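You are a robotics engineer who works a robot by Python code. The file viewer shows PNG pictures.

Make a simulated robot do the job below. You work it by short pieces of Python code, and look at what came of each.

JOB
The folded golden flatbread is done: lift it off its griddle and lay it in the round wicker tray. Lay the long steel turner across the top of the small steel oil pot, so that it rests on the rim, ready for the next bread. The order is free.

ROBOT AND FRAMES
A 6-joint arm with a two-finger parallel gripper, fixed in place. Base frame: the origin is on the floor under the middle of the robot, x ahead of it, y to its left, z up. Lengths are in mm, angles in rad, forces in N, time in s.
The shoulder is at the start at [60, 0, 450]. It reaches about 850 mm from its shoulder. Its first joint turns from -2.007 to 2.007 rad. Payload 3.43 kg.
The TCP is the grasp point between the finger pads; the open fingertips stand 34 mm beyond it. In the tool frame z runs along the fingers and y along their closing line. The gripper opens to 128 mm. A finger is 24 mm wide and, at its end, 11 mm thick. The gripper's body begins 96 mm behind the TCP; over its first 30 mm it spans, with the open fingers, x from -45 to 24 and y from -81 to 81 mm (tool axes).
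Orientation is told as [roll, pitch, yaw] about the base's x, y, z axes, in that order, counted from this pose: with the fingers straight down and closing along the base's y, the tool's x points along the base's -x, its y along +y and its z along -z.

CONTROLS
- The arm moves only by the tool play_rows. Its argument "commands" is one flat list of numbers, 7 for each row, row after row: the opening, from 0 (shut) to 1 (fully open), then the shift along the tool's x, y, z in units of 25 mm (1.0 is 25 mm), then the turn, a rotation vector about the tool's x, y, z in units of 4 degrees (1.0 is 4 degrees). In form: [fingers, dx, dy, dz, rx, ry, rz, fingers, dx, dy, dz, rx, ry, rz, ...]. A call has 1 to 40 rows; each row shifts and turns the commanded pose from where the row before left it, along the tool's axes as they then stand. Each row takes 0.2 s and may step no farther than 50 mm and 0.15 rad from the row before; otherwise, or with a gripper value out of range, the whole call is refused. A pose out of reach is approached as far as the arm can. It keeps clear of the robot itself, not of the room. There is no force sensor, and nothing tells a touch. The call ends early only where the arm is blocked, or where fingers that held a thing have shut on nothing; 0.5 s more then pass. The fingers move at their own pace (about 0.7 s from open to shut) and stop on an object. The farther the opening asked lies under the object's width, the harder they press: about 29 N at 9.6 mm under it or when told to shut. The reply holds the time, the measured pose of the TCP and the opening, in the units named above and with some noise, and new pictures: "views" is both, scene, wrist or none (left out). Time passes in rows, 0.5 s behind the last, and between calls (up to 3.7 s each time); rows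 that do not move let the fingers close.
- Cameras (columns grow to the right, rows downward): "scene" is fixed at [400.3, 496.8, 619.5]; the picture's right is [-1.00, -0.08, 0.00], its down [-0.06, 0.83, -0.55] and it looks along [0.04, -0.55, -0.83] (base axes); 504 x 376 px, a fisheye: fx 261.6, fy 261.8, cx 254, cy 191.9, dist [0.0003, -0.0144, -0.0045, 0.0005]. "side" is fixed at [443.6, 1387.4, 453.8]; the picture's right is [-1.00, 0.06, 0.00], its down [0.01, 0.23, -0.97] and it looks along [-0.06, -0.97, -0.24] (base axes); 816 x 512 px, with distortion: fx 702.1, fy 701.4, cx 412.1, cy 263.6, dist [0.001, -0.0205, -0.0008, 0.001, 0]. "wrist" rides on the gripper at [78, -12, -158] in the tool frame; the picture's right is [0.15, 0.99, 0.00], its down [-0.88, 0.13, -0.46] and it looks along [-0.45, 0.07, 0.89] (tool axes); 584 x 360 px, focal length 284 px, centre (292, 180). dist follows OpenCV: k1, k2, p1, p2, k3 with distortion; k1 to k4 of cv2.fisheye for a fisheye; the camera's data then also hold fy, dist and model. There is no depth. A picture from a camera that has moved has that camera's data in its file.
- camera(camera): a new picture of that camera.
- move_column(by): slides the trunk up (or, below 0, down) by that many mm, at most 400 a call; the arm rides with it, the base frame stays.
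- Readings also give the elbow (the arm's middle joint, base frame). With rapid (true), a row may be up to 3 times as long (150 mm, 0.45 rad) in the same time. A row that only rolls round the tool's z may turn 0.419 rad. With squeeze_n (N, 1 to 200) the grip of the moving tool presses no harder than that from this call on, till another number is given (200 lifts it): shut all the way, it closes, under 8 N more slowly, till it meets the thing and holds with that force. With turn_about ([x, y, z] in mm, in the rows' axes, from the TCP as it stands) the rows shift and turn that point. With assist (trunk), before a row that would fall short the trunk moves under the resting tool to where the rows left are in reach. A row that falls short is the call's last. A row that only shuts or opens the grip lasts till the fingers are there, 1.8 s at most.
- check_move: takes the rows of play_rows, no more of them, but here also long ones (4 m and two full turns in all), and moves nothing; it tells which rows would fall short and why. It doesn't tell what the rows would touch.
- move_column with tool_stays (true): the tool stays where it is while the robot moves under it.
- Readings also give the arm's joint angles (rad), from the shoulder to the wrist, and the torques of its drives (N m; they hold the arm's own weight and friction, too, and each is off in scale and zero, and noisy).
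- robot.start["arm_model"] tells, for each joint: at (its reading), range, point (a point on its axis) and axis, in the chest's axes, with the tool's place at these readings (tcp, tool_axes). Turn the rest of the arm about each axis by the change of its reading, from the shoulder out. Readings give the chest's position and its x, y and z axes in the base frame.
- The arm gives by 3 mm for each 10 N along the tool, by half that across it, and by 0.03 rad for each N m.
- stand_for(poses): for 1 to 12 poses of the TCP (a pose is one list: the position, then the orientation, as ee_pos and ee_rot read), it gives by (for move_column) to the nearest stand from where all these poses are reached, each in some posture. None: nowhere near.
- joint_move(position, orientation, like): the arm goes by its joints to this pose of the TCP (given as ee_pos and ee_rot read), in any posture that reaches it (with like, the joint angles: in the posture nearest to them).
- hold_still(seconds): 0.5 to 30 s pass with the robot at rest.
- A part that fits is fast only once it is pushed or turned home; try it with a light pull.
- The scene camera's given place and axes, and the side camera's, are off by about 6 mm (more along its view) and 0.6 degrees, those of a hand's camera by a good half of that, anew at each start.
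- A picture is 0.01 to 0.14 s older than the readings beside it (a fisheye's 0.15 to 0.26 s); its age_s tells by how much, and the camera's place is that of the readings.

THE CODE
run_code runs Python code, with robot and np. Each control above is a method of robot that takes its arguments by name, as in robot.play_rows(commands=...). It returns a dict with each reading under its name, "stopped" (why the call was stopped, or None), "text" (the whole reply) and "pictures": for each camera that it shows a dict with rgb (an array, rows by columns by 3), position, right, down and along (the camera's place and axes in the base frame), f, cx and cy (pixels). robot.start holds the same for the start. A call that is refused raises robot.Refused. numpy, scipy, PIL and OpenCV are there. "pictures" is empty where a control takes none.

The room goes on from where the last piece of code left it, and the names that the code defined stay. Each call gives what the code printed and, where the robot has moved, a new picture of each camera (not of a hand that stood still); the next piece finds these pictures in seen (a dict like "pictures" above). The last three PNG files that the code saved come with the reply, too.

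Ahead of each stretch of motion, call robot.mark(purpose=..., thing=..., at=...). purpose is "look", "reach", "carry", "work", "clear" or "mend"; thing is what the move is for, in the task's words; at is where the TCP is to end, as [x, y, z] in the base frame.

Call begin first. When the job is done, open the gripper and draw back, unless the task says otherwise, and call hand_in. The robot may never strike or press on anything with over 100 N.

Request:
begin()

```text
The code runs in /workdir/runs/start0.
clock: 0.0
ee_pos: [197.4, 386.8, 321.3]
ee_rot: [0.0, 0.0, 0.0]
finger_gap: 128.1
joint angles: [-1.229, 0.372, 0.0, 1.799, 0.0, 0.97, 1.229]
joint torques: [-0.02, -11.3, 0.4, -5.03, -0.07, -0.03, -0.07]
elbow: [105.3, 131.2, 713.2]
trunk travel left (down, up): [-130.0, 860.0]
chest position: [-0.8, -0.8, 450.0]
chest axes: [[1.0, 0.0002, 0.0], [-0.0002, 1.0, 0.0], [0.0, 0.0, 1.0]]
at 0 s; pictures: scene, wrist, side
```

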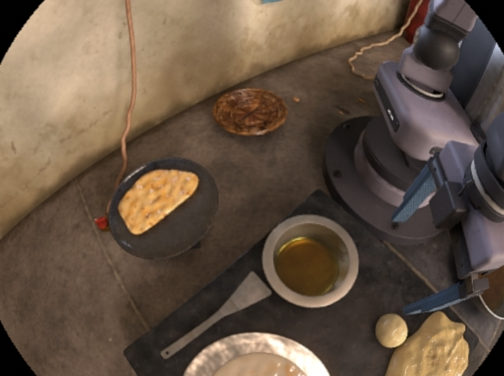

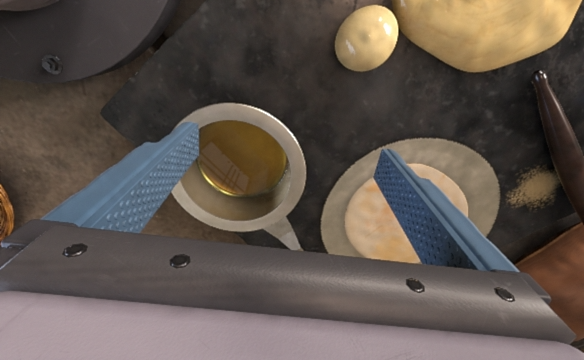

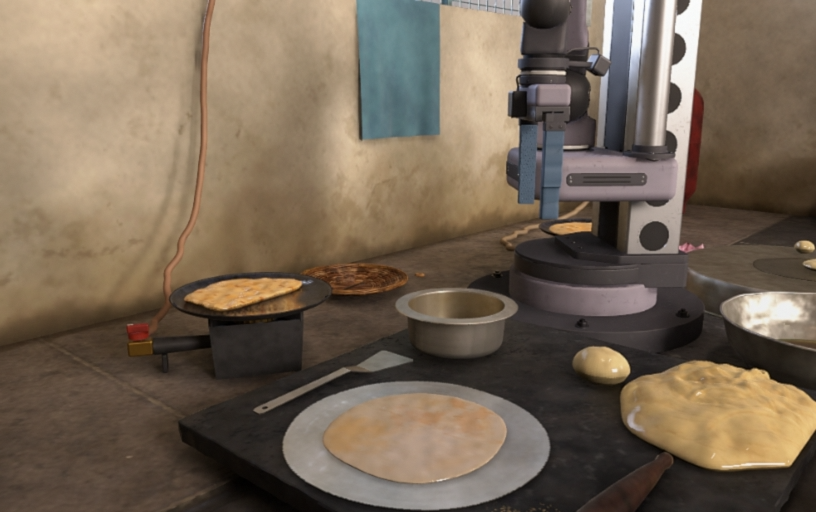

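```python
import cv2, json
from PIL import Image
S=robot.start
print(S.keys())
for k,p in S['pictures'].items():
    print(k,{a:b for a,b in p.items() if a!='rgb'})
print(S['arm_model'])
def crop(p,box,sc,name):
    x0,y0,x1,y1=box
    im=cv2.resize(p['rgb'][y0:y1,x0:x1],None,fx=sc,fy=sc,interpolation=cv2.INTER_CUBIC)
    Image.fromarray(im).save(name)
P=S['pictures']
crop(P['scene'],(80,70,380,376),4,'a.png')
crop(P['side'],(110,240,550,440),3,'b.png')
crop(P['wrist'],(0,0,584,360),2,'c.png')
```

```text
dict_keys(['stopped', 'text', 'clock', 'ee_pos', 'ee_rot', 'finger_gap', 'joint angles', 'joint torques', 'elbow', 'trunk travel left (down, up)', 'chest position', 'chest axes', 'pictures', 'arm_model'])
scene {'position': array([400.3, 496.8, 619.5]), 'right': array([-0.997 , -0.0769,  0.    ]), 'down': array([-0.0641,  0.8319, -0.5511]), 'along': array([ 0.0424, -0.5495, -0.8344]), 'f': 261.6, 'cx': 254.0, 'cy': 191.9, 'fy': 261.8, 'dist': array([ 0.0003, -0.0144, -0.0045,  0.0005]), 'model': 'fisheye', 'age_s': 0.178}
wrist {'position': array([119.7, 373.8, 479.3]), 'right': array([-1.459e-01,  9.893e-01,  3.000e-04]), 'down': array([0.8805, 0.1297, 0.4561]), 'along': array([ 0.4512,  0.0668, -0.8899]), 'f': 284.5, 'cx': 292.0, 'cy': 180.0, 'age_s': 0.023}
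side {'position': array([ 443.6, 1387.4,  453.8]), 'right': array([-0.998 ,  0.0635,  0.    ]), 'down': array([ 0.0149,  0.235 , -0.9719]), 'along': array([-0.0617, -0.9699, -0.2355]), 'f': 702.1, 'cx': 412.1, 'cy': 263.6, 'fy': 701.4, 'dist': array([ 0.001 , -0.0205, -0.0008,  0.001 ,  0.    ]), 'model': 'radial', 'age_s': 0.028}
{'at': [-1.22819, 0.37245, 0.0, 1.79891, 0.0, 0.97005, 1.22801], 'range': [[-1.95477, 1.95477], [-0.31416, 2.70526], [0.0, 0.0], [0.03491, 2.56563], [-2.86234, 2.86234], [-2.00713, 2.00713], [-3.00197, 3.00197]], 'point': [[60.0, 0.0, -100.0], [60.0, 0.0, 0.0], [70.9, 30.5, 83.0], [107.3, 132.5, 263.9], [140.8, 226.5, 238.0], [197.9, 386.6, 121.5], [197.9, 386.6, 51.5]], 'axis': [[0.0, 0.0, -1.0], [-0.9419, 0.3359, 0.0], [0.0, 0.0, 0.0], [-0.9419, 0.3359, 0.0], [0.2771, 0.777, -0.5652], [-0.9419, 0.3359, 0.0], [0.0, 0.0, -1.0]], 'slides': [False, False, False, False, False, False, False], 'tcp': [197.9, 386.6, -129.5], 'tool_axes': [[-1.0, -0.0002, 0.0], [-0.0002, 1.0, 0.0], [0.0, 0.0, -1.0]]}
at 0 s; pictures: a.png, b.png, c.png
```

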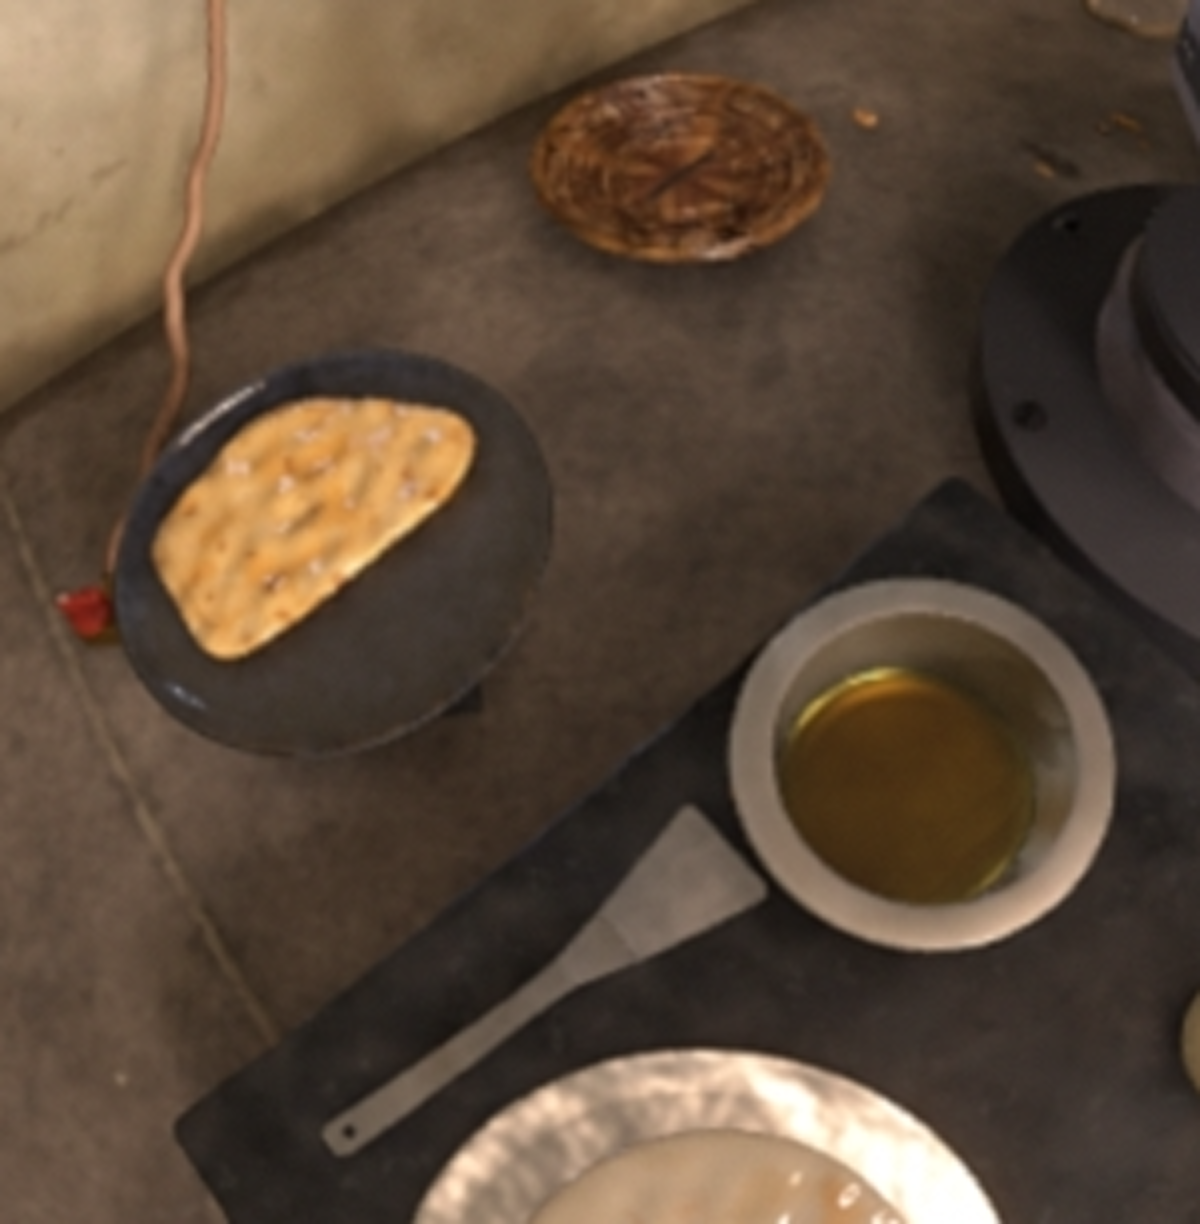

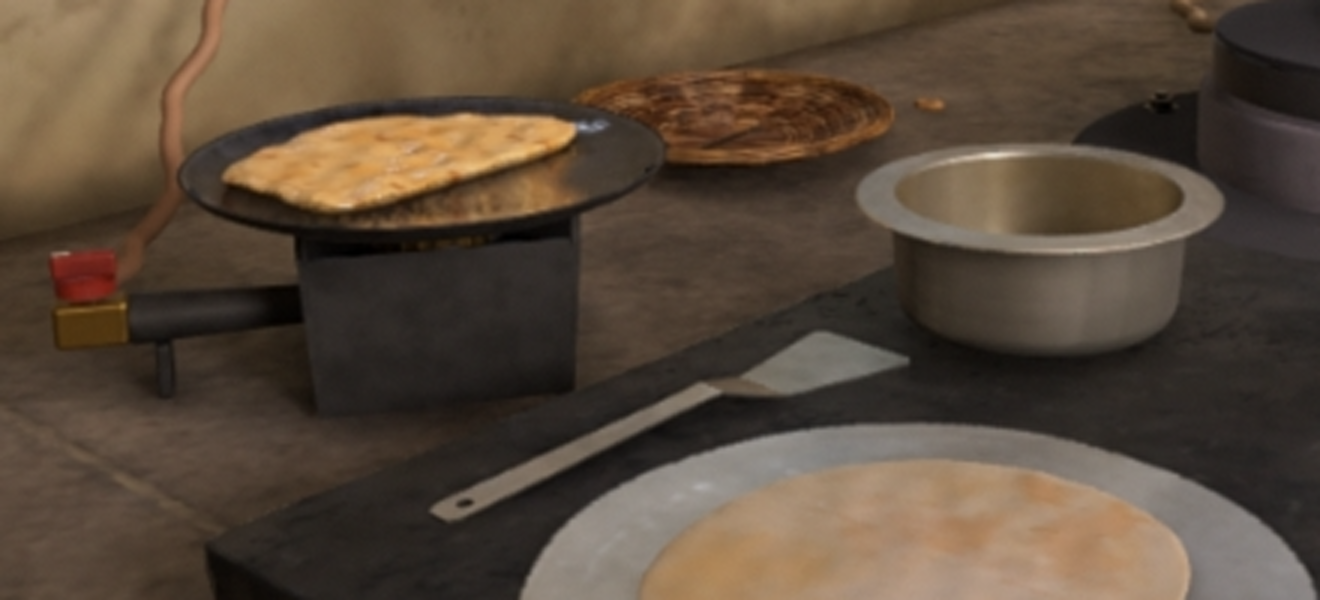

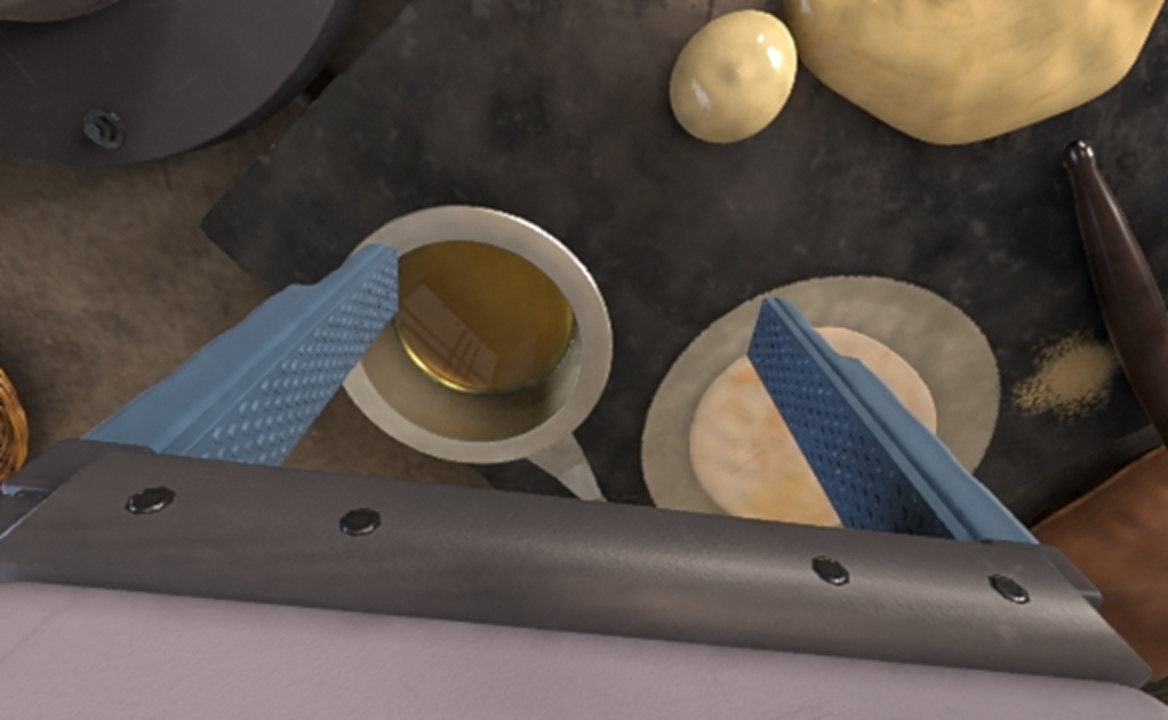

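```python
from scipy.spatial.transform import Rotation as Rot
from scipy.optimize import least_squares
def Kof(p): return np.array([[p['f'],0,p['cx']],[0,p.get('fy',p['f']),p['cy']],[0,0,1.]])
def Rc(p):
    R=np.array([p['right'],p['down'],p['along']]); u,_,v=np.linalg.svd(R); return u@v
def proj(p,X):
    X=np.atleast_2d(np.array(X,float)); c=(X-p['position'])@Rc(p).T
    m=p.get('model')
    if m=='fisheye':
        r=np.hypot(c[:,0],c[:,1]); th=np.arctan2(r,c[:,2]); k=p['dist']
        td=th*(1+k[0]*th**2+k[1]*th**4+k[2]*th**6+k[3]*th**8)
        return np.c_[p['cx']+p['f']*td*c[:,0]/r,p['cy']+p['fy']*td*c[:,1]/r]
    d=np.array(p['dist']) if m else np.zeros(5)
    return cv2.projectPoints(c.reshape(-1,1,3),np.zeros(3),np.zeros(3),Kof(p),d)[0].reshape(-1,2)
def ray(p,uv):
    uv=np.array(uv,float).reshape(-1,1,2); m=p.get('model')
    if m=='fisheye': n=cv2.fisheye.undistortPoints(uv,Kof(p),np.array(p['dist']))
    else: n=cv2.undistortPoints(uv,Kof(p),np.array(p['dist']) if m else np.zeros(5))
    n=n.reshape(-1,2); d=np.c_[n,np.ones(len(n))]@Rc(p)
    return d/np.linalg.norm(d,axis=1)[:,None]
def onz(p,uv,z):
    d=ray(p,uv); t=(z-p['position'][2])/d[:,2]
    return p['position']+d*t[:,None]
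def tri(obs):
    A=np.zeros((3,3));b=np.zeros(3)
    for p,uv in obs:
        d=ray(p,uv)[0];M=np.eye(3)-np.outer(d,d);A+=M;b+=M@p['position']
    X=np.linalg.solve(A,b)
    return X,[np.round(proj(p,X)[0]-uv,1) for p,uv in obs]
def avg(cam,n=6):
    L=[robot.camera(camera=cam)['pictures'][cam] for i in range(n)]
    p=dict(L[-1]); p['rgb']=np.mean([l['rgb'] for l in L],0).round().astype(np.uint8)
    for k in ['position','right','down','along']: p[k]=np.mean([l[k] for l in L],0)
    return p
def crop(p,box,sc,name,pts=None,gam=1.0,tick=10):
    x0,y0,x1,y1=box
    im=cv2.resize(p['rgb'][y0:y1,x0:x1],None,fx=sc,fy=sc,interpolation=cv2.INTER_CUBIC)
    im=(255*(im/255.)**gam).astype(np.uint8).copy()
    if tick:
        for x in range((x0//tick+1)*tick,x1,tick):
            X=int((x-x0+.5)*sc);cv2.line(im,(X,0),(X,8),(0,255,255),1);cv2.putText(im,str(x),(X-12,20),0,.4,(0,255,255),1)
        for y in range((y0//tick+1)*tick,y1,tick):
            Y=int((y-y0+.5)*sc);cv2.line(im,(0,Y),(8,Y),(0,255,255),1);cv2.putText(im,str(y),(10,Y+4),0,.4,(0,255,255),1)
    if pts is not None:
        for u,v in pts:
            if abs(u)<1e4 and abs(v)<1e4: cv2.circle(im,(int((u-x0+.5)*sc),int((v-y0+.5)*sc)),2,(0,255,0),-1)
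    Image.fromarray(im).save(name)
sc0,sd0,w0=avg('scene'),avg('side'),avg('wrist')
crop(sc0,(150,260,290,370),8,'a.png',gam=.8)
crop(sd0,(245,340,425,425),7,'b.png',gam=.8)
crop(sd0,(160,255,340,335),7,'c.png',gam=.7)
```

```text
at 0 s; pictures: a.png, b.png, c.png
```

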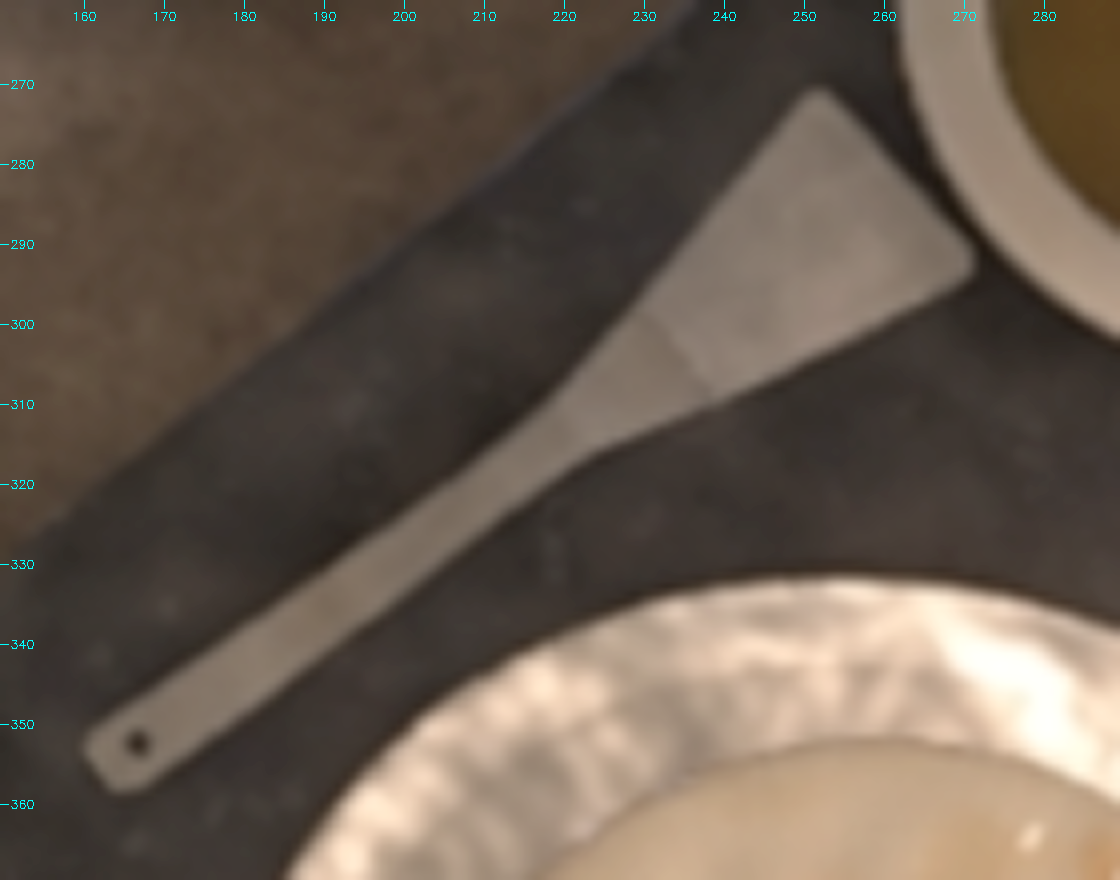

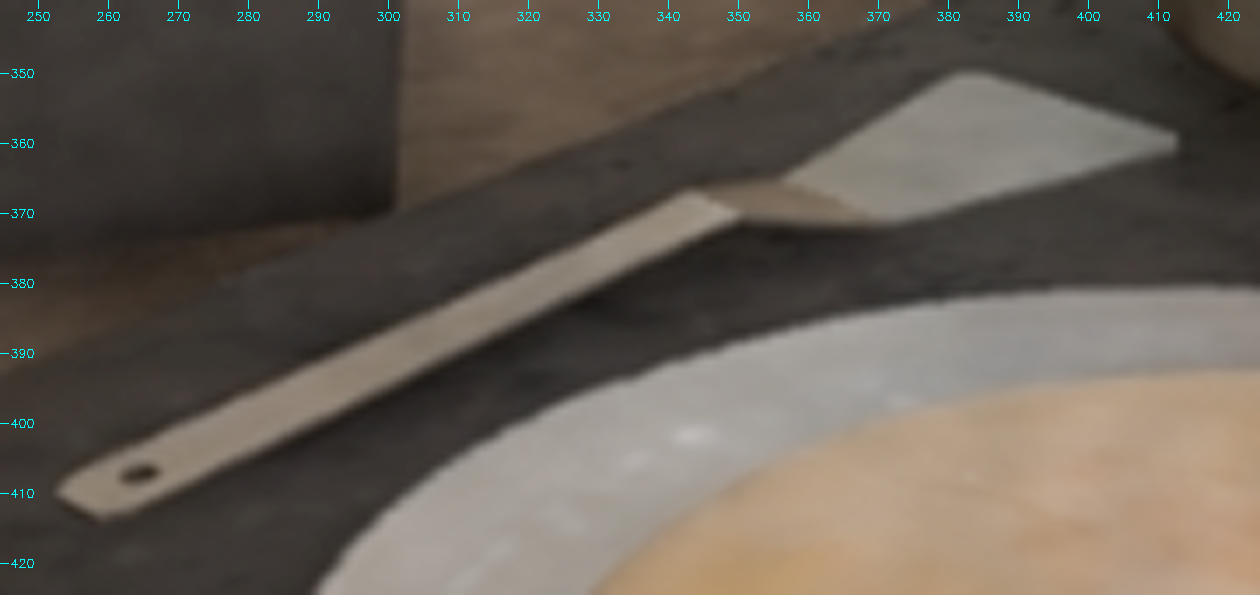

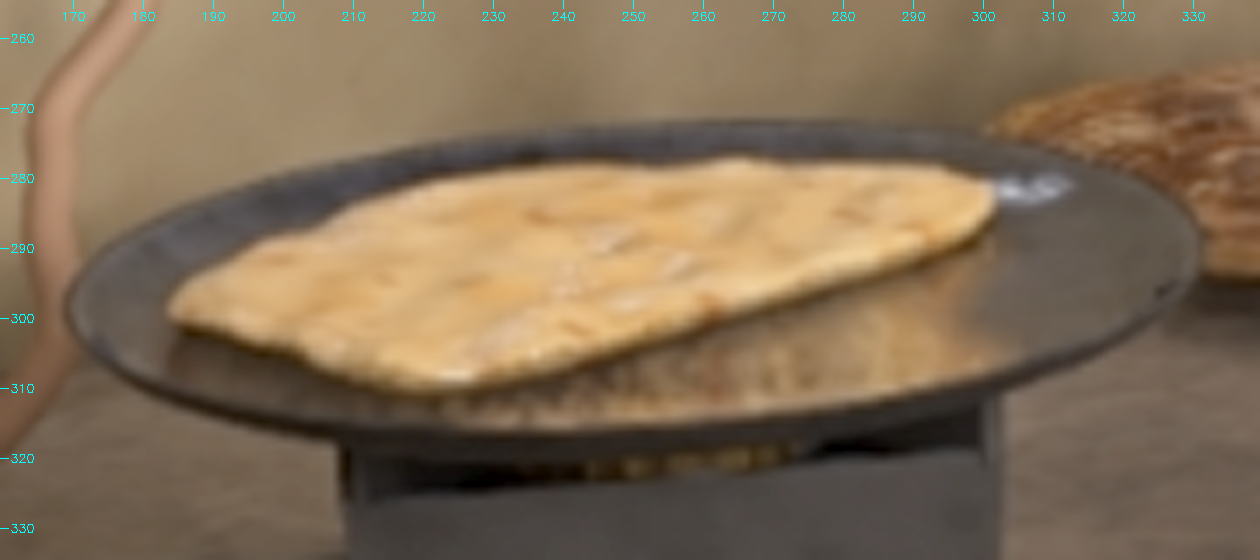

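```python
np.set_printoptions(precision=1,suppress=True)
pts={'hole':((166.7,352.4),(264.4,407.2)),
'tipA':((251.7,269.7),(382.8,349.2)),
'tipB':((272.3,292.5),(414.5,359.7)),
'bendA':((229.5,298.5),(356,365.3)),
'bendB':((238.7,310),(370.5,371.6)),
'neckA':((218.3,309.6),(343,366.7)),
'neckB':((223.7,316.4),(351,370.4)),
'endA':((159.3,352.5),(252,409.7)),
'endB':((164.3,359.5),(259.8,414)),
'breadL':((118,207),(183.5,299)),
'breadF':((136,234.5),(221,309)),
'breadR':((198.5,180),(301.5,282)),
'boardcorner':((123.5,351.5),(178.5,421)),
}
for k,(a,b) in pts.items(): print(k,*tri([(sc0,a),(sd0,b)]))
crop(sc0,(90,145,230,270),8,'a.png',gam=.7)
crop(sd0,(290,250,530,370),5,'b.png',gam=.8)
crop(sc0,(200,75,310,150),9,'c.png',gam=.8)
```

```text
hole [579.9 540.9  60. ] [array([-0.4, -0.1]), array([0.7, 0.2])]
tipA [420.7 332.   57.7] [array([-1.2, -0.1]), array([1.6, 0. ])]
tipB [372.9 380.9  58.1] [array([-1.4, -0.1]), array([ 1.9, -0.1])]
bendA [462.3 401.8  59.1] [array([-1.2, -0.2]), array([1.7, 0.1])]
bendB [440.7 424.9  58.1] [array([-1.3, -0.2]), array([1.8, 0.1])]
neckA [481.2 430.   68.7] [array([-0.9, -0.1]), array([1.2, 0.1])]
neckB [469.  443.2  68.1] [array([-1.1, -0.2]), array([1.6, 0.2])]
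endA [595.9 544.9  59.1] [array([-0.1, -0. ]), array([0.1, 0. ])]
endB [583.5 558.1  58.9] [array([-0.4, -0.1]), array([0.6, 0.2])]
breadL [753.7 235.7 118.2] [array([-0.4, -0.1]), array([0.6, 0.3])]
breadF [679.2 301.1 120. ] [array([-0.2, -0.1]), array([0.3, 0.1])]
breadR [563.8 143.2 119.6] [array([-1. , -0.2]), array([1.4, 0.4])]
boardcorner [683.1 565.2  55.5] [array([-0.4, -0.1]), array([0.8, 0.3])]
at 0 s; pictures: a.png, b.png, c.png
```

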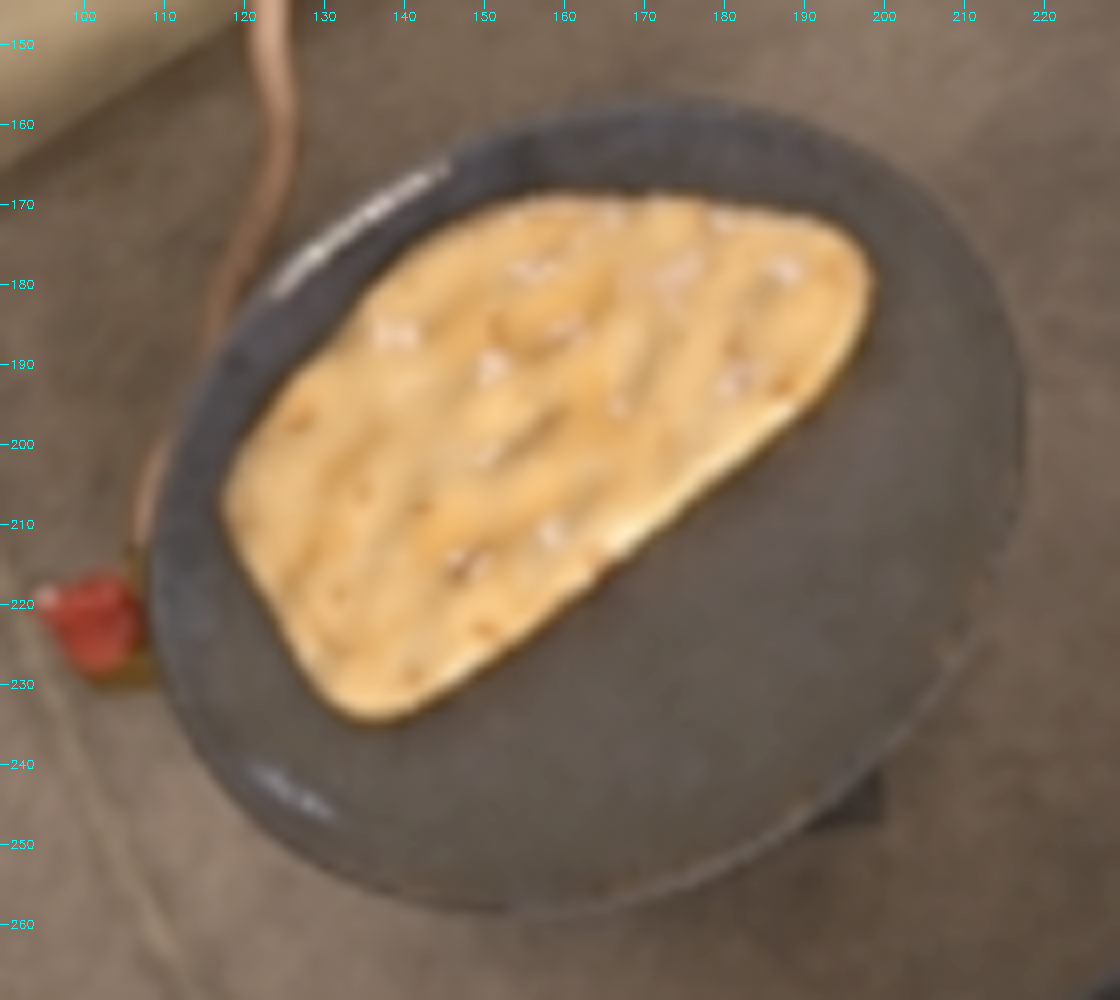

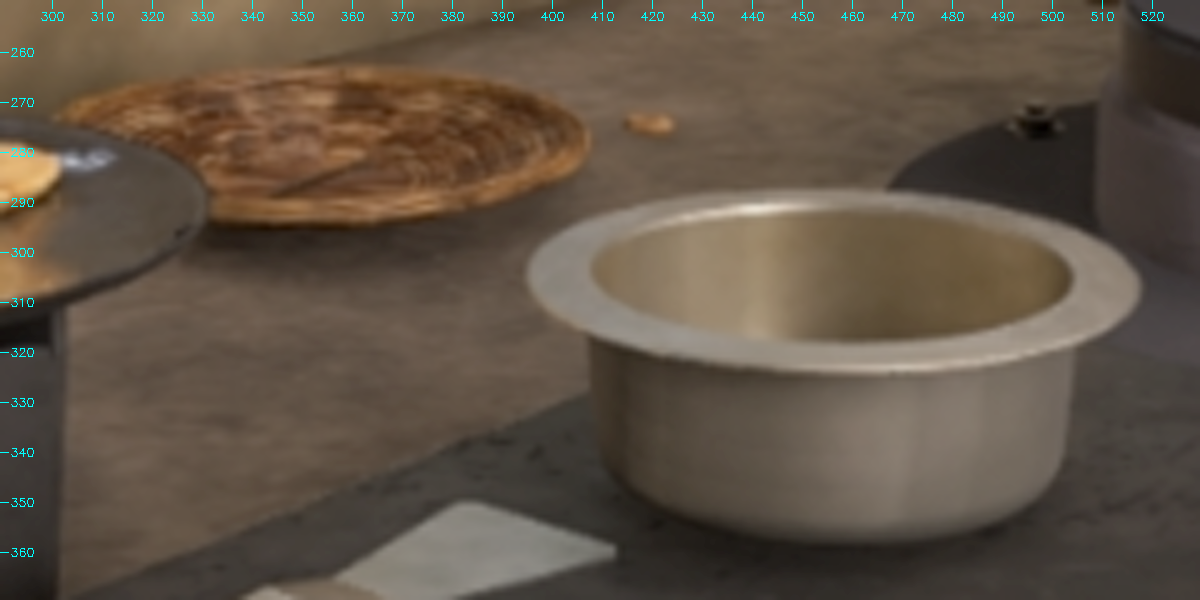

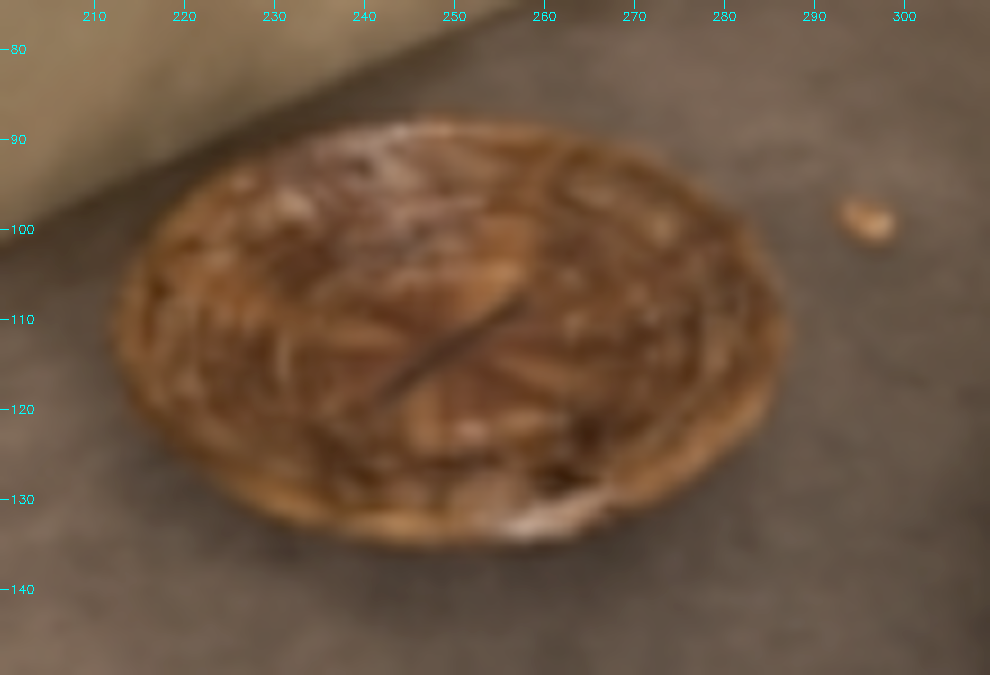

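```python
def C(pts,box,sc): return (np.array(pts,float)/sc-.5)+np.array(box[:2])
def circ(c,n=720):
    a=np.linspace(0,2*np.pi,n,endpoint=False)
    return np.c_[c[0]+c[3]*np.cos(a),c[1]+c[3]*np.sin(a),np.full(n,c[2])]
def cres(p,c,uv):
    X=onz(p,uv,c[2]); a=np.arctan2(X[:,1]-c[1],X[:,0]-c[0])
    f=lambda a:proj(p,np.c_[c[0]+c[3]*np.cos(a),c[1]+c[3]*np.sin(a),np.full(len(a),c[2])])
    for i in range(3):
        q=f(a);t=(f(a+1e-3)-q)/1e-3
        a=a+np.clip(((uv-q)*t).sum(1)/(t*t).sum(1),-.2,.2)
    q=f(a);t=(f(a+1e-3)-q);t/=np.linalg.norm(t,axis=1)[:,None]
    return (uv-q)[:,0]*t[:,1]-(uv-q)[:,1]*t[:,0]
def fitc(obs,c0):
    r=least_squares(lambda c:np.concatenate([cres(p,c,uv) for p,uv in obs]),c0)
    return r.x,r.fun.std()
g_sc=C([(670,97),(850,138),(980,250),(1027,400),(990,600),(850,775),(700,877),(520,915),(330,878),(200,755),(151,590),(190,390),(300,255),(480,135)],(90,145),8)
g_sd=C([(65,305),(150,232),(400,152),(750,120),(1000,138),(1150,190),(1201,250),(1150,318),(950,395),(600,446),(300,428),(130,375)],(160,255),7)
t_sc=C([(110,325),(170,205),(290,143),(440,118),(620,140),(745,215),(792,325),(745,440),(600,525),(450,548),(280,520),(160,435)],(200,75),9)
t_sd=C([(592,135),(540,97),(440,72),(320,65),(200,73),(100,95),(220,224),(330,225),(450,212),(550,180)],(290,250),5)
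p_sd=C([(527,272),(600,222),(720,195),(850,189),(1000,207),(1100,243),(1141,287),(1090,335),(980,367),(850,374),(700,360),(580,326)],(290,250),5)
p_sc=C([(730,760),(760,665),(830,598),(915,577),(1010,600),(1085,670),(1116,770),(1090,865),(1020,928),(930,950),(830,920),(760,850)],(80,70),4)
p_w=C([(450,206),(520,217),(580,262),(612,340),(595,405),(545,448),(480,463),(410,446),(360,410),(400,216)],(0,0),2)
G,e=fitc([(sc0,g_sc),(sd0,g_sd)],[640,200,120,130]);print('griddle',G,e)
T,e=fitc([(sc0,t_sc),(sd0,t_sd)],[450,-220,30,130]);print('tray',T,e)
PO,e=fitc([(sc0,p_sc),(sd0,p_sd)],[300,330,130,90]);print('pot',PO,e)
print(fitc([(sc0,p_sc),(w0,p_w)],PO),fitc([(sd0,p_sd),(w0,p_w)],PO))
b_sc=C([(221,500),(240,445),(290,380),(335,338),(365,295),(420,247),(490,212),(550,197),(620,198),(680,197),(740,210),(810,217),(855,238),(874,285),(862,340),(820,390),(740,458),(660,520),(590,580),(500,650),(430,700),(375,720),(330,705),(290,645),(250,570)],(90,145),8)
B=onz(sc0,b_sc,120);print(B)
print(cv2.minAreaRect(B[:,:2].astype(np.float32)))
print(tri([(sc0,(296,99)),(sd0,(419.5,274.2))]))
import matplotlib
```

```text
griddle [642.4 214.8 122.5 137.3] 0.8644546004356739
tray [ 478.6 -256.7   22.1  138.8] 1.2594202994072041
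pot [300.8 320.5 126.9  98.9] 1.440335202820902
(array([298.6, 321.5, 130.6,  97.3]), np.float64(0.8413270613704052)) (array([302.1, 319.9, 125.9,  98. ]), np.float64(0.9558533784639053))
[[753.6 237.2 120. ]
 [753.9 217.5 120. ]
 [744.4 192.7 120. ]
 [733.7 176.1 120. ]
 [728.7 159.2 120. ]
 [715.2 139.4 120. ]
 [694.6 124.2 120. ]
 [675.2 117.1 120. ]
 [650.8 116.3 120. ]
 [630.5 114.8 120. ]
 [609.3 118.8 120. ]
 [585.9 120.1 120. ]
 [569.9 127.2 120. ]
 [560.3 144.3 120. ]
 [560.  164.3 120. ]
 [569.1 182.7 120. ]
 [588.  207.5 120. ]
 [607.3 229.8 120. ]
 [623.6 250.8 120. ]
 [645.1 275.3 120. ]
 [662.3 292.9 120. ]
 [677.7 301.  120. ]
 [693.4 298.4 120. ]
 [712.5 281.7 120. ]
 [734.5 259.4 120. ]]
((662.893310546875, 187.16226196289062), (210.68557739257812, 141.4920196533203), 50.63455581665039)
(array([ 306.3, -363. ,    0.9]), [array([-1.7, -0.1]), array([ 2.6, -0.2])])
Traceback (most recent call last):
  File "code4", line 31, in <module>
    import matplotlib
ModuleNotFoundError: No module named 'matplotlib'
at 0 s; pictures: none, as the robot has not moved
```

```python
R0=np.diag([-1.,1,-1])
def Rt(rpy): return Rot.from_xyz(rpy) if False else Rot.from_euler('xyz',rpy).as_matrix()@R0
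def tips(pos,rpy,gap):
    L=[[x,s*(gap/2+t),34] for s in(-1,1) for t in (0,11) for x in(-12,12)]
    return np.array(pos)+np.array(L)@Rt(rpy).T
tp=tips([197.7,386.7,321],[0,0,0],128)
print(tp);print(proj(sc0,tp),proj(sd0,tp),proj(w0,tp))
crop(sc0,(375,170,504,330),6,'a.png',proj(sc0,tp),gam=.7)
crop(sd0,(500,150,580,230),10,'b.png',proj(sd0,tp),gam=.7)
crop(w0,(140,100,440,220),4,'c.png',proj(w0,tp),gam=.8,tick=20)
```

```text
[[209.7 322.7 287. ]
 [185.7 322.7 287. ]
 [209.7 311.7 287. ]
 [185.7 311.7 287. ]
 [209.7 450.7 287. ]
 [185.7 450.7 287. ]
 [209.7 461.7 287. ]
 [185.7 461.7 287. ]]
[[386.2 224.8]
 [399.1 225.2]
 [385.1 218.5]
 [397.9 219. ]
 [396.1 307.3]
 [410.1 305.8]
 [396.5 314.9]
 [410.6 313.3]] [[519.3 204.4]
 [534.7 204.3]
 [517.9 203.3]
 [533.  203.2]
 [539.1 218.7]
 [556.4 218.5]
 [541.1 220.1]
 [558.5 219.9]] [[205.  159.4]
 [205.2 127.8]
 [189.7 157.4]
 [189.2 125.6]
 [374.5 182. ]
 [383.7 152.9]
 [388.4 183.8]
 [398.3 155. ]]
at 0 s; pictures: a.png, b.png, c.png
```

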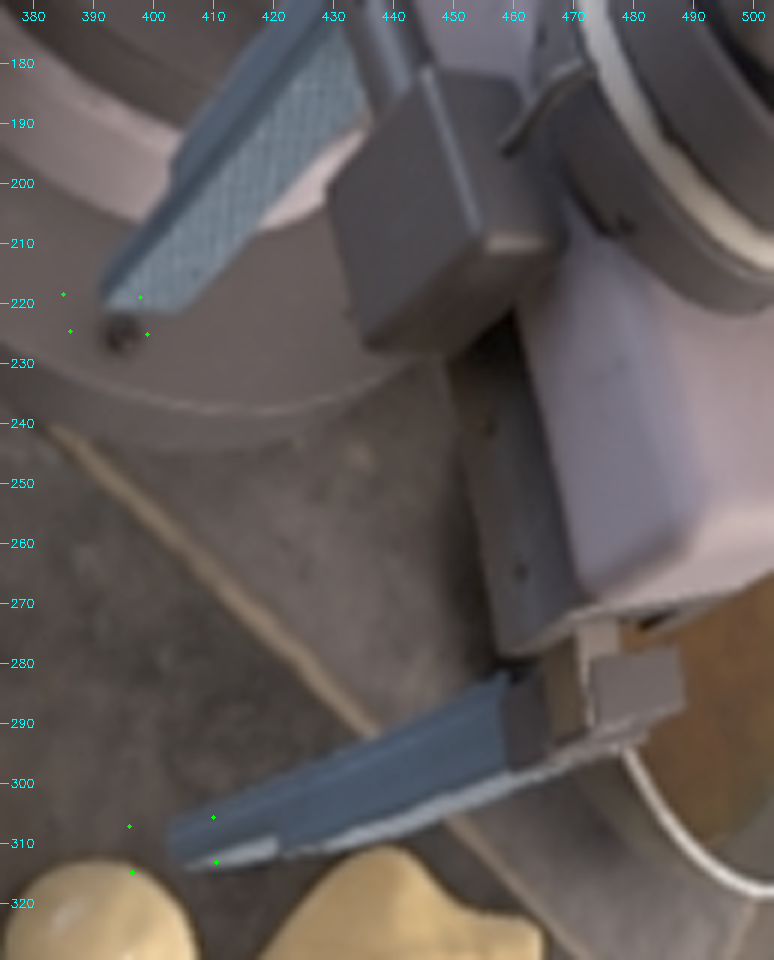

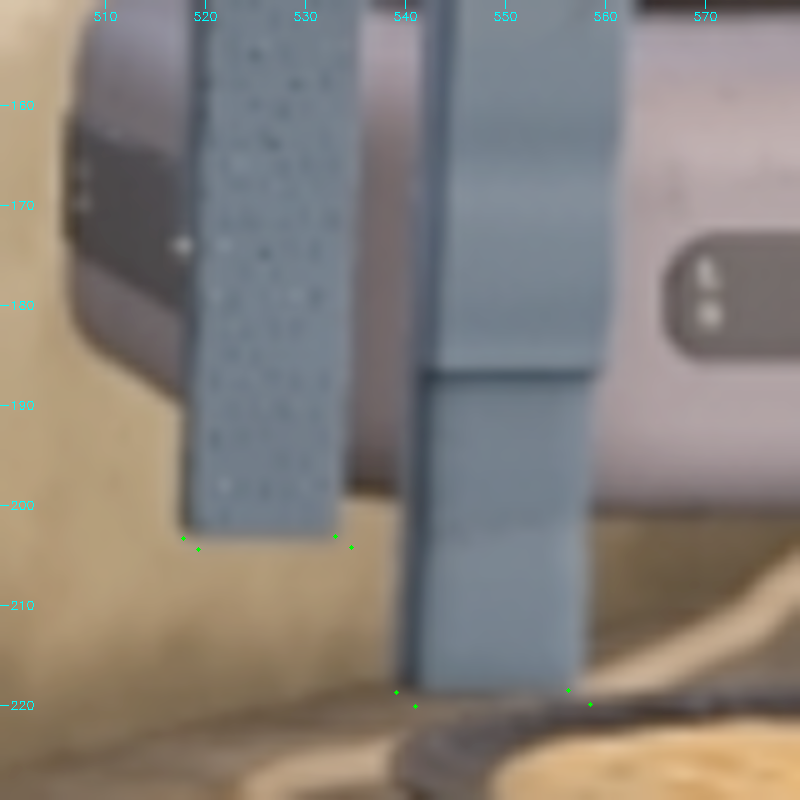

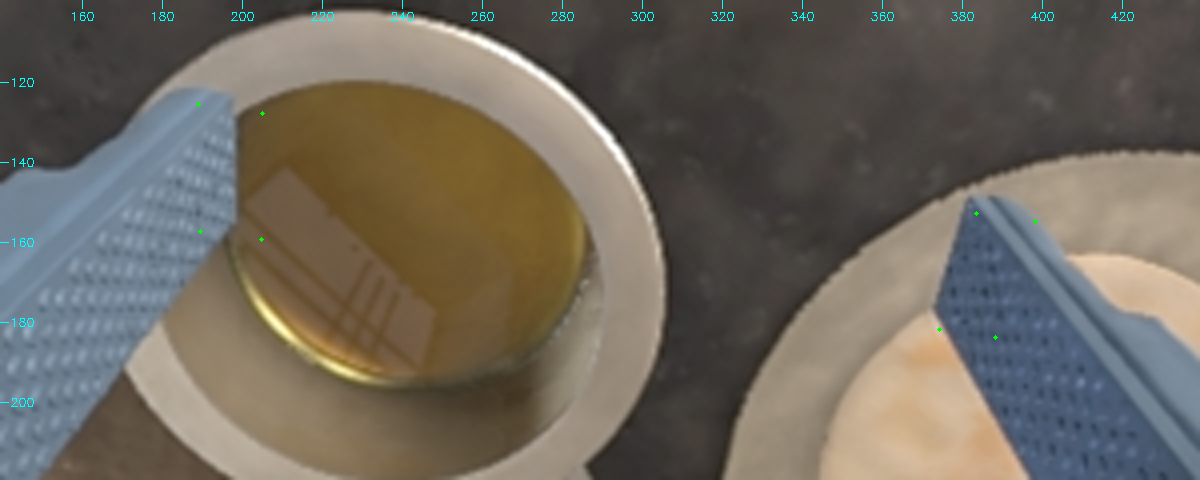

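```python
sc0['cam']='scene';sd0['cam']='side';w0['cam']='wrist'
CI={'scene':0,'side':1,'wrist':2}
cal=np.zeros((3,6))
def cor(p,cal_=None):
    c=(cal if cal_ is None else cal_)[CI[p['cam']]]
    R=Rc(p); q=dict(p); q['position']=p['position']+c[:3]@R
    R2=Rot.from_rotvec(np.radians(c[3:])).as_matrix()@R
    q['right'],q['down'],q['along']=R2
    return q
known=[(sc0,tp[0],(392,220.8)),(sc0,tp[1],(404.8,221.5)),(sc0,tp[4],(402.2,306.8)),(sc0,tp[6],(402.8,314.3)),
 (sd0,tp[0],(518.7,203.3)),(sd0,tp[1],(533.4,203.3)),(sd0,tp[6],(541.2,218.7)),(sd0,tp[7],(558,218.6)),
 (w0,tp[0],(198.7,154.3)),(w0,tp[1],(198,122.5)),(w0,tp[4],(372.8,177.3)),(w0,tp[5],(382.2,147.8))]
ties={k:[(sc0,a),(sd0,b)] for k,(a,b) in pts.items() if not k.startswith('bread')}
ties['crumb']=[(sc0,(296,99)),(sd0,(419.5,274.2))]
ties['corner2']=[(sc0,(318.3,188.3)),(w0,(99.7,113))]
circs={'G':[(sc0,g_sc),(sd0,g_sd)],'P':[(sc0,p_sc),(sd0,p_sd),(w0,p_w)]}
cinit={'G':G,'P':PO,'T':T}
def BA(verbose=True):
    global cal,TP,CC
    tk=list(ties);ck=list(circs)
    x0=np.r_[cal.ravel(),np.concatenate([tri([(cor(p),uv) for p,uv in ties[k]])[0] for k in tk]),np.concatenate([cinit[k] for k in ck])]
    sig=np.array([[4,4,8,.45,.45,.45],[4,4,8,.45,.45,.45],[2.3,2.3,4.5,.25,.25,.25]])
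    def f(x):
        c=x[:18].reshape(3,6);cache={}
        def cc(p):
            if id(p) not in cache: cache[id(p)]=cor(p,c)
            return cache[id(p)]
        r=[(c/sig).ravel()]
        for p,X,uv in known: r.append((proj(cc(p),X)[0]-uv)/(1.0 if p['cam']=='wrist' else .6))
        for i,k in enumerate(tk):
            for p,uv in ties[k]: r.append((proj(cc(p),x[18+3*i:21+3*i])[0]-uv)/(.9 if p['cam']=='wrist' else .6))
        o=18+3*len(tk)
        for i,k in enumerate(ck):
            for p,uv in circs[k]: r.append(cres(cc(p),x[o+4*i:o+4*i+4],uv)/1.0)
        return np.concatenate(r)
    r=least_squares(f,x0,loss='soft_l1',x_scale='jac',max_nfev=30);x=r.x
    cal=x[:18].reshape(3,6);o=18+3*len(tk)
    sd=np.sqrt(np.diag(np.linalg.inv(r.jac.T@r.jac)))
    TP={k:x[18+3*i:21+3*i] for i,k in enumerate(tk)};CC={k:x[o+4*i:o+4*i+4] for i,k in enumerate(ck)}
    cinit.update(CC)
    if verbose:
        print(np.array2string(cal,precision=2),'rms',r.fun.std())
        for i,k in enumerate(tk):print(k,TP[k],sd[18+3*i:21+3*i],[np.round(proj(cor(p),TP[k])[0]-uv,1).tolist() for p,uv in ties[k]])
        print(CC);print([np.round(proj(cor(p),X)[0]-uv,1).tolist() for p,X,uv in known])
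BA()
T,e=fitc([(cor(sc0),t_sc),(cor(sd0),t_sd)],T);print(T,e)
for k in ['breadL','breadF','breadR']: print(k,tri([(cor(sc0),pts[k][0]),(cor(sd0),pts[k][1])]))
```

```text
[[ 1.33  4.91 11.91  0.3   0.58 -0.05]
 [-2.24 -1.14  2.08  0.18 -0.2   0.1 ]
 [ 2.39  2.67  5.3   0.1  -0.12 -0.09]] rms 0.4485202390537794
hole [579.1 541.6  59. ] [2.6 2.2 2.6] [[0.0, 0.0], [-0.0, -0.0]]
tipA [421.6 336.8  57.3] [1.8 2.2 2.4] [[0.2, 0.0], [-0.1, -0.0]]
tipB [374.5 384.2  57.2] [1.5 1.9 2.2] [[0.1, 0.0], [-0.1, 0.0]]
bendA [462.8 404.9  58.6] [1.9 2.  2.4] [[-0.1, -0.0], [0.1, 0.0]]
bendB [441.5 427.4  57.3] [1.8 1.9 2.3] [[-0.2, -0.0], [0.1, 0.0]]
neckA [481.3 432.4  68. ] [2.  2.  2.3] [[0.1, 0.0], [-0.1, -0.0]]
neckB [469.3 445.3  67.3] [1.9 1.9 2.3] [[-0.1, -0.0], [0.1, 0.0]]
endA [594.6 545.5  57.9] [2.7 2.3 2.6] [[0.5, 0.0], [-0.2, -0.1]]
endB [582.6 558.6  57.8] [2.6 2.3 2.6] [[0.1, 0.0], [-0.0, -0.0]]
boardcorner [681.6 566.3  54.7] [3.2 2.5 2.9] [[-0.4, -0.0], [0.2, 0.1]]
crumb [ 311.1 -334.1    3.4] [ 3.  11.9  5.3] [[-0.0, -0.0], [0.0, -0.0]]
corner2 [268.6 112.   55.6] [1.7 3.6 4.9] [[-0.0, -0.0], [0.0, -0.0]]
{'G': array([640. , 222.7, 121.7, 134.7]), 'P': array([304. , 325.2, 126. ,  96.8])}
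[[-0.1, 0.4], [0.2, 0.2], [0.1, -0.4], [-0.0, 0.0], [-0.1, -0.2], [0.5, -0.3], [-0.7, 0.3], [0.0, 0.2], [-0.1, 0.4], [0.5, -0.5], [-0.1, 0.5], [-0.2, -0.0]]
[ 480.3 -232.5   24.4  135.6] 0.7738522354012422
breadL (array([749.5, 243.5, 117.8]), [array([-0.2, -0.1]), array([0.2, 0.1])])
breadF (array([676.2, 307.1, 119.4]), [array([0.1, 0. ]), array([-0.2, -0.1])])
breadR (array([562. , 154.3, 119.9]), [array([-0.2, -0.1]), array([0.3, 0.1])])
at 0 s; pictures: none, as the robot has not moved
```

```python
cmd={'p':np.array([197.7,386.7,321.]),'R':Rt([0,0,0]),'g':1.0}
def rpy_of(R): return Rot.from_matrix(R@R0.T).as_euler('xyz')
def bez(P,t):
    P=[np.array(p,float) for p in P]
    while len(P)>1: P=[a*(1-t)+b*t for a,b in zip(P[:-1],P[1:])]
    return P[0]
def sm(t,a=0,b=1):
    t=np.clip((t-a)/(b-a),0,1);return t*t*(3-2*t)
def plan(ctrl,R=None,g=None,n=10,rw=(0,1),gw=(0,1),frm=None):
    c=frm or cmd
    R=c['R'] if R is None else R; g=c['g'] if g is None else g
    Pn=[c['p']]+list(ctrl); tt=np.linspace(0,1,200); Q=np.array([bez(Pn,t) for t in tt])
    s=np.r_[0,np.cumsum(np.linalg.norm(np.diff(Q,axis=0),axis=1))]; s=s/s[-1] if s[-1]>1e-6 else tt
    rv=Rot.from_matrix(c['R'].T@R).as_rotvec(); out=[]
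    for i in range(1,n+1):
        t=i/n
        out.append({'p':bez(Pn,np.interp(sm(t),s,tt)),'R':c['R']@Rot.from_rotvec(rv*sm(t,*rw)).as_matrix(),'g':c['g']+(g-c['g'])*np.clip((t-gw[0])/(gw[1]-gw[0]),0,1)})
    return out
def rows(path):
    c=cmd;L=[]
    for q in path:
        L.append(np.r_[q['g'],c['R'].T@(q['p']-c['p'])/25,np.degrees(Rot.from_matrix(c['R'].T@q['R']).as_rotvec())/4]);c=q
    return [float(v) for v in np.ravel(L)]
def check(path): print(robot.check_move(commands=rows(path))['text'])
def play(path,**kw):
    global cmd,last
    last=robot.play_rows(commands=rows(path),**kw);cmd=dict(path[-1])
    print(last['text']);print('stopped',last['stopped'],'cmd',cmd['p'],np.round(rpy_of(cmd['R']),3).tolist())
    return last
def snap(n=4):
    o=[]
    for c in('scene','side','wrist'):
        p=avg(c,n);p['cam']=c;o.append(p)
    return o
path=plan([[420,436,321],[488,451,270],[488,451,165]],Rt([0,0,.788]),42/128,n=14,gw=(.3,.9))
ck=robot.check_move(commands=rows(path));print(ck)
```

```text
{'stopped': None, 'text': 'would fall short: row 10, 11, 13 (row 10: the arm is stretched; short by 8.0 mm and 0.017 rad; no clear posture reaches the last pose from here; it does with the tool turned by [0.192, -0.192, 0.0] rad about the base axes; with assist the robot looks for a place from which the rows are in reach)', 'would fall short': 'row 10, 11, 13 (row 10: the arm is stretched; short by 8.0 mm and 0.017 rad; no clear posture reaches the last pose from here; it does with the tool turned by [0.192, -0.192, 0.0] rad about the base axes; with assist the robot looks for a place from which the rows are in reach)', 'pictures': {}}
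at 0 s; pictures: scene, wrist, side
```

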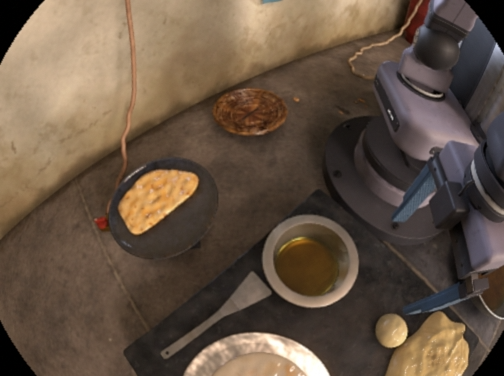

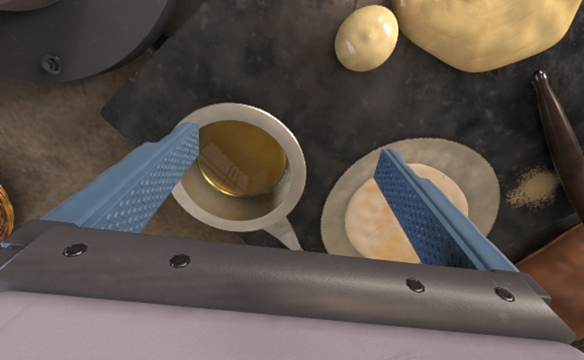

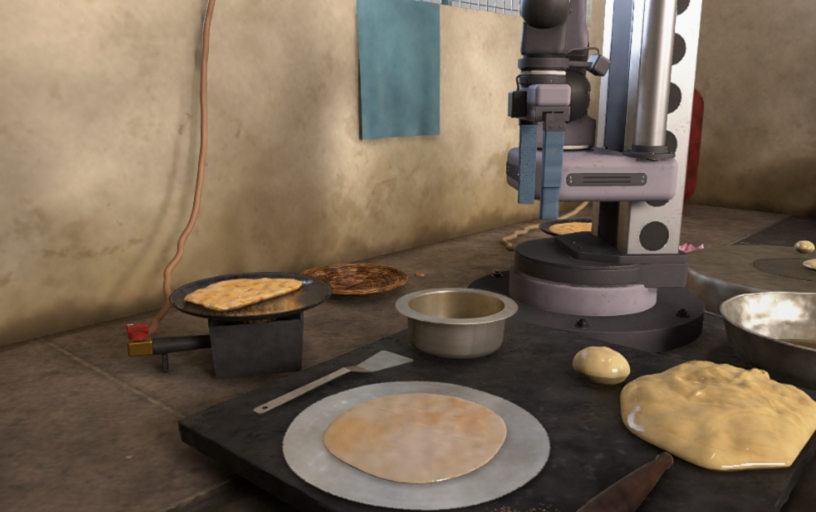

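```python
def wristd(p,R,zs=450):
    w=np.array(p)-251*R[:,2]; return np.linalg.norm(w-[60,0,zs])
for t in (8,9,10,12):
    R=Rt([0,-np.radians(t),.788]); tip=np.array([488.5,451.5,58.5]); p=tip-34*R[:,2]
    print(t,p,wristd(p,R))
    path=plan([[420,436,321],p-190*R[:,2],p-70*R[:,2]],R,42/128,n=14,gw=(.3,.9));path+=plan([p],n=5,frm=path[-1]);check(path)
u=np.array([.645,.764]);nn=np.array([.764,-.645])
for z in (114,119,124):
    B=onz(cor(sc0),b_sc,z)[:,:2]-CC['G'][:2];print(z,np.c_[B@u,B@nn].round(0).tolist())
pl_sc=C([(285,880),(400,725),(530,640),(680,590),(850,573),(1000,590),(1119,625)],(150,260),8)
X=onz(cor(sc0),pl_sc,60)[:,:2]-[398,360.5];print(np.c_[X@[.7055,.7087],X@[-.7087,.7055]])
```

```text
8 [485.2 448.1  92.2] 592.9694016646949
every row is in reach
9 [484.7 447.7  92.1] 588.273450133916
every row is in reach
10 [484.3 447.3  92. ] 583.6117147371285
every row is in reach
12 [483.5 446.5  91.8] 574.3999900675025
every row is in reach
114 [[88.0, 75.0], [74.0, 88.0], [49.0, 96.0], [30.0, 99.0], [14.0, 106.0], [-10.0, 108.0], [-34.0, 102.0], [-52.0, 92.0], [-68.0, 74.0], [-82.0, 59.0], [-93.0, 41.0], [-107.0, 22.0], [-112.0, 6.0], [-105.0, -13.0], [-90.0, -26.0], [-71.0, -30.0], [-40.0, -32.0], [-11.0, -31.0], [15.0, -32.0], [47.0, -32.0], [72.0, -30.0], [88.0, -23.0], [96.0, -10.0], [95.0, 15.0], [93.0, 46.0]]
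119 [[88.0, 70.0], [74.0, 83.0], [49.0, 92.0], [30.0, 94.0], [14.0, 101.0], [-9.0, 103.0], [-33.0, 97.0], [-51.0, 87.0], [-67.0, 69.0], [-81.0, 55.0], [-91.0, 37.0], [-105.0, 18.0], [-110.0, 2.0], [-103.0, -16.0], [-89.0, -29.0], [-69.0, -34.0], [-39.0, -35.0], [-10.0, -35.0], [16.0, -36.0], [47.0, -35.0], [72.0, -33.0], [87.0, -27.0], [95.0, -13.0], [95.0, 12.0], [92.0, 42.0]]
124 [[88.0, 66.0], [73.0, 79.0], [49.0, 87.0], [30.0, 89.0], [14.0, 96.0], [-9.0, 98.0], [-33.0, 93.0], [-50.0, 83.0], [-66.0, 65.0], [-80.0, 51.0], [-90.0, 33.0], [-104.0, 14.0], [-108.0, -2.0], [-102.0, -20.0], [-87.0, -32.0], [-68.0, -37.0], [-38.0, -38.0], [-10.0, -38.0], [16.0, -39.0], [47.0, -38.0], [71.0, -37.0], [87.0, -30.0], [95.0, -17.0], [95.0, 8.0], [92.0, 38.0]]
[[246.   50.6]
 [194.9  34.6]
 [154.   36.6]
 [115.9  49.6]
 [ 80.3  73.4]
 [ 55.1 101.5]
 [ 39.3 128.7]]
at 0 s; pictures: scene, wrist, side
```

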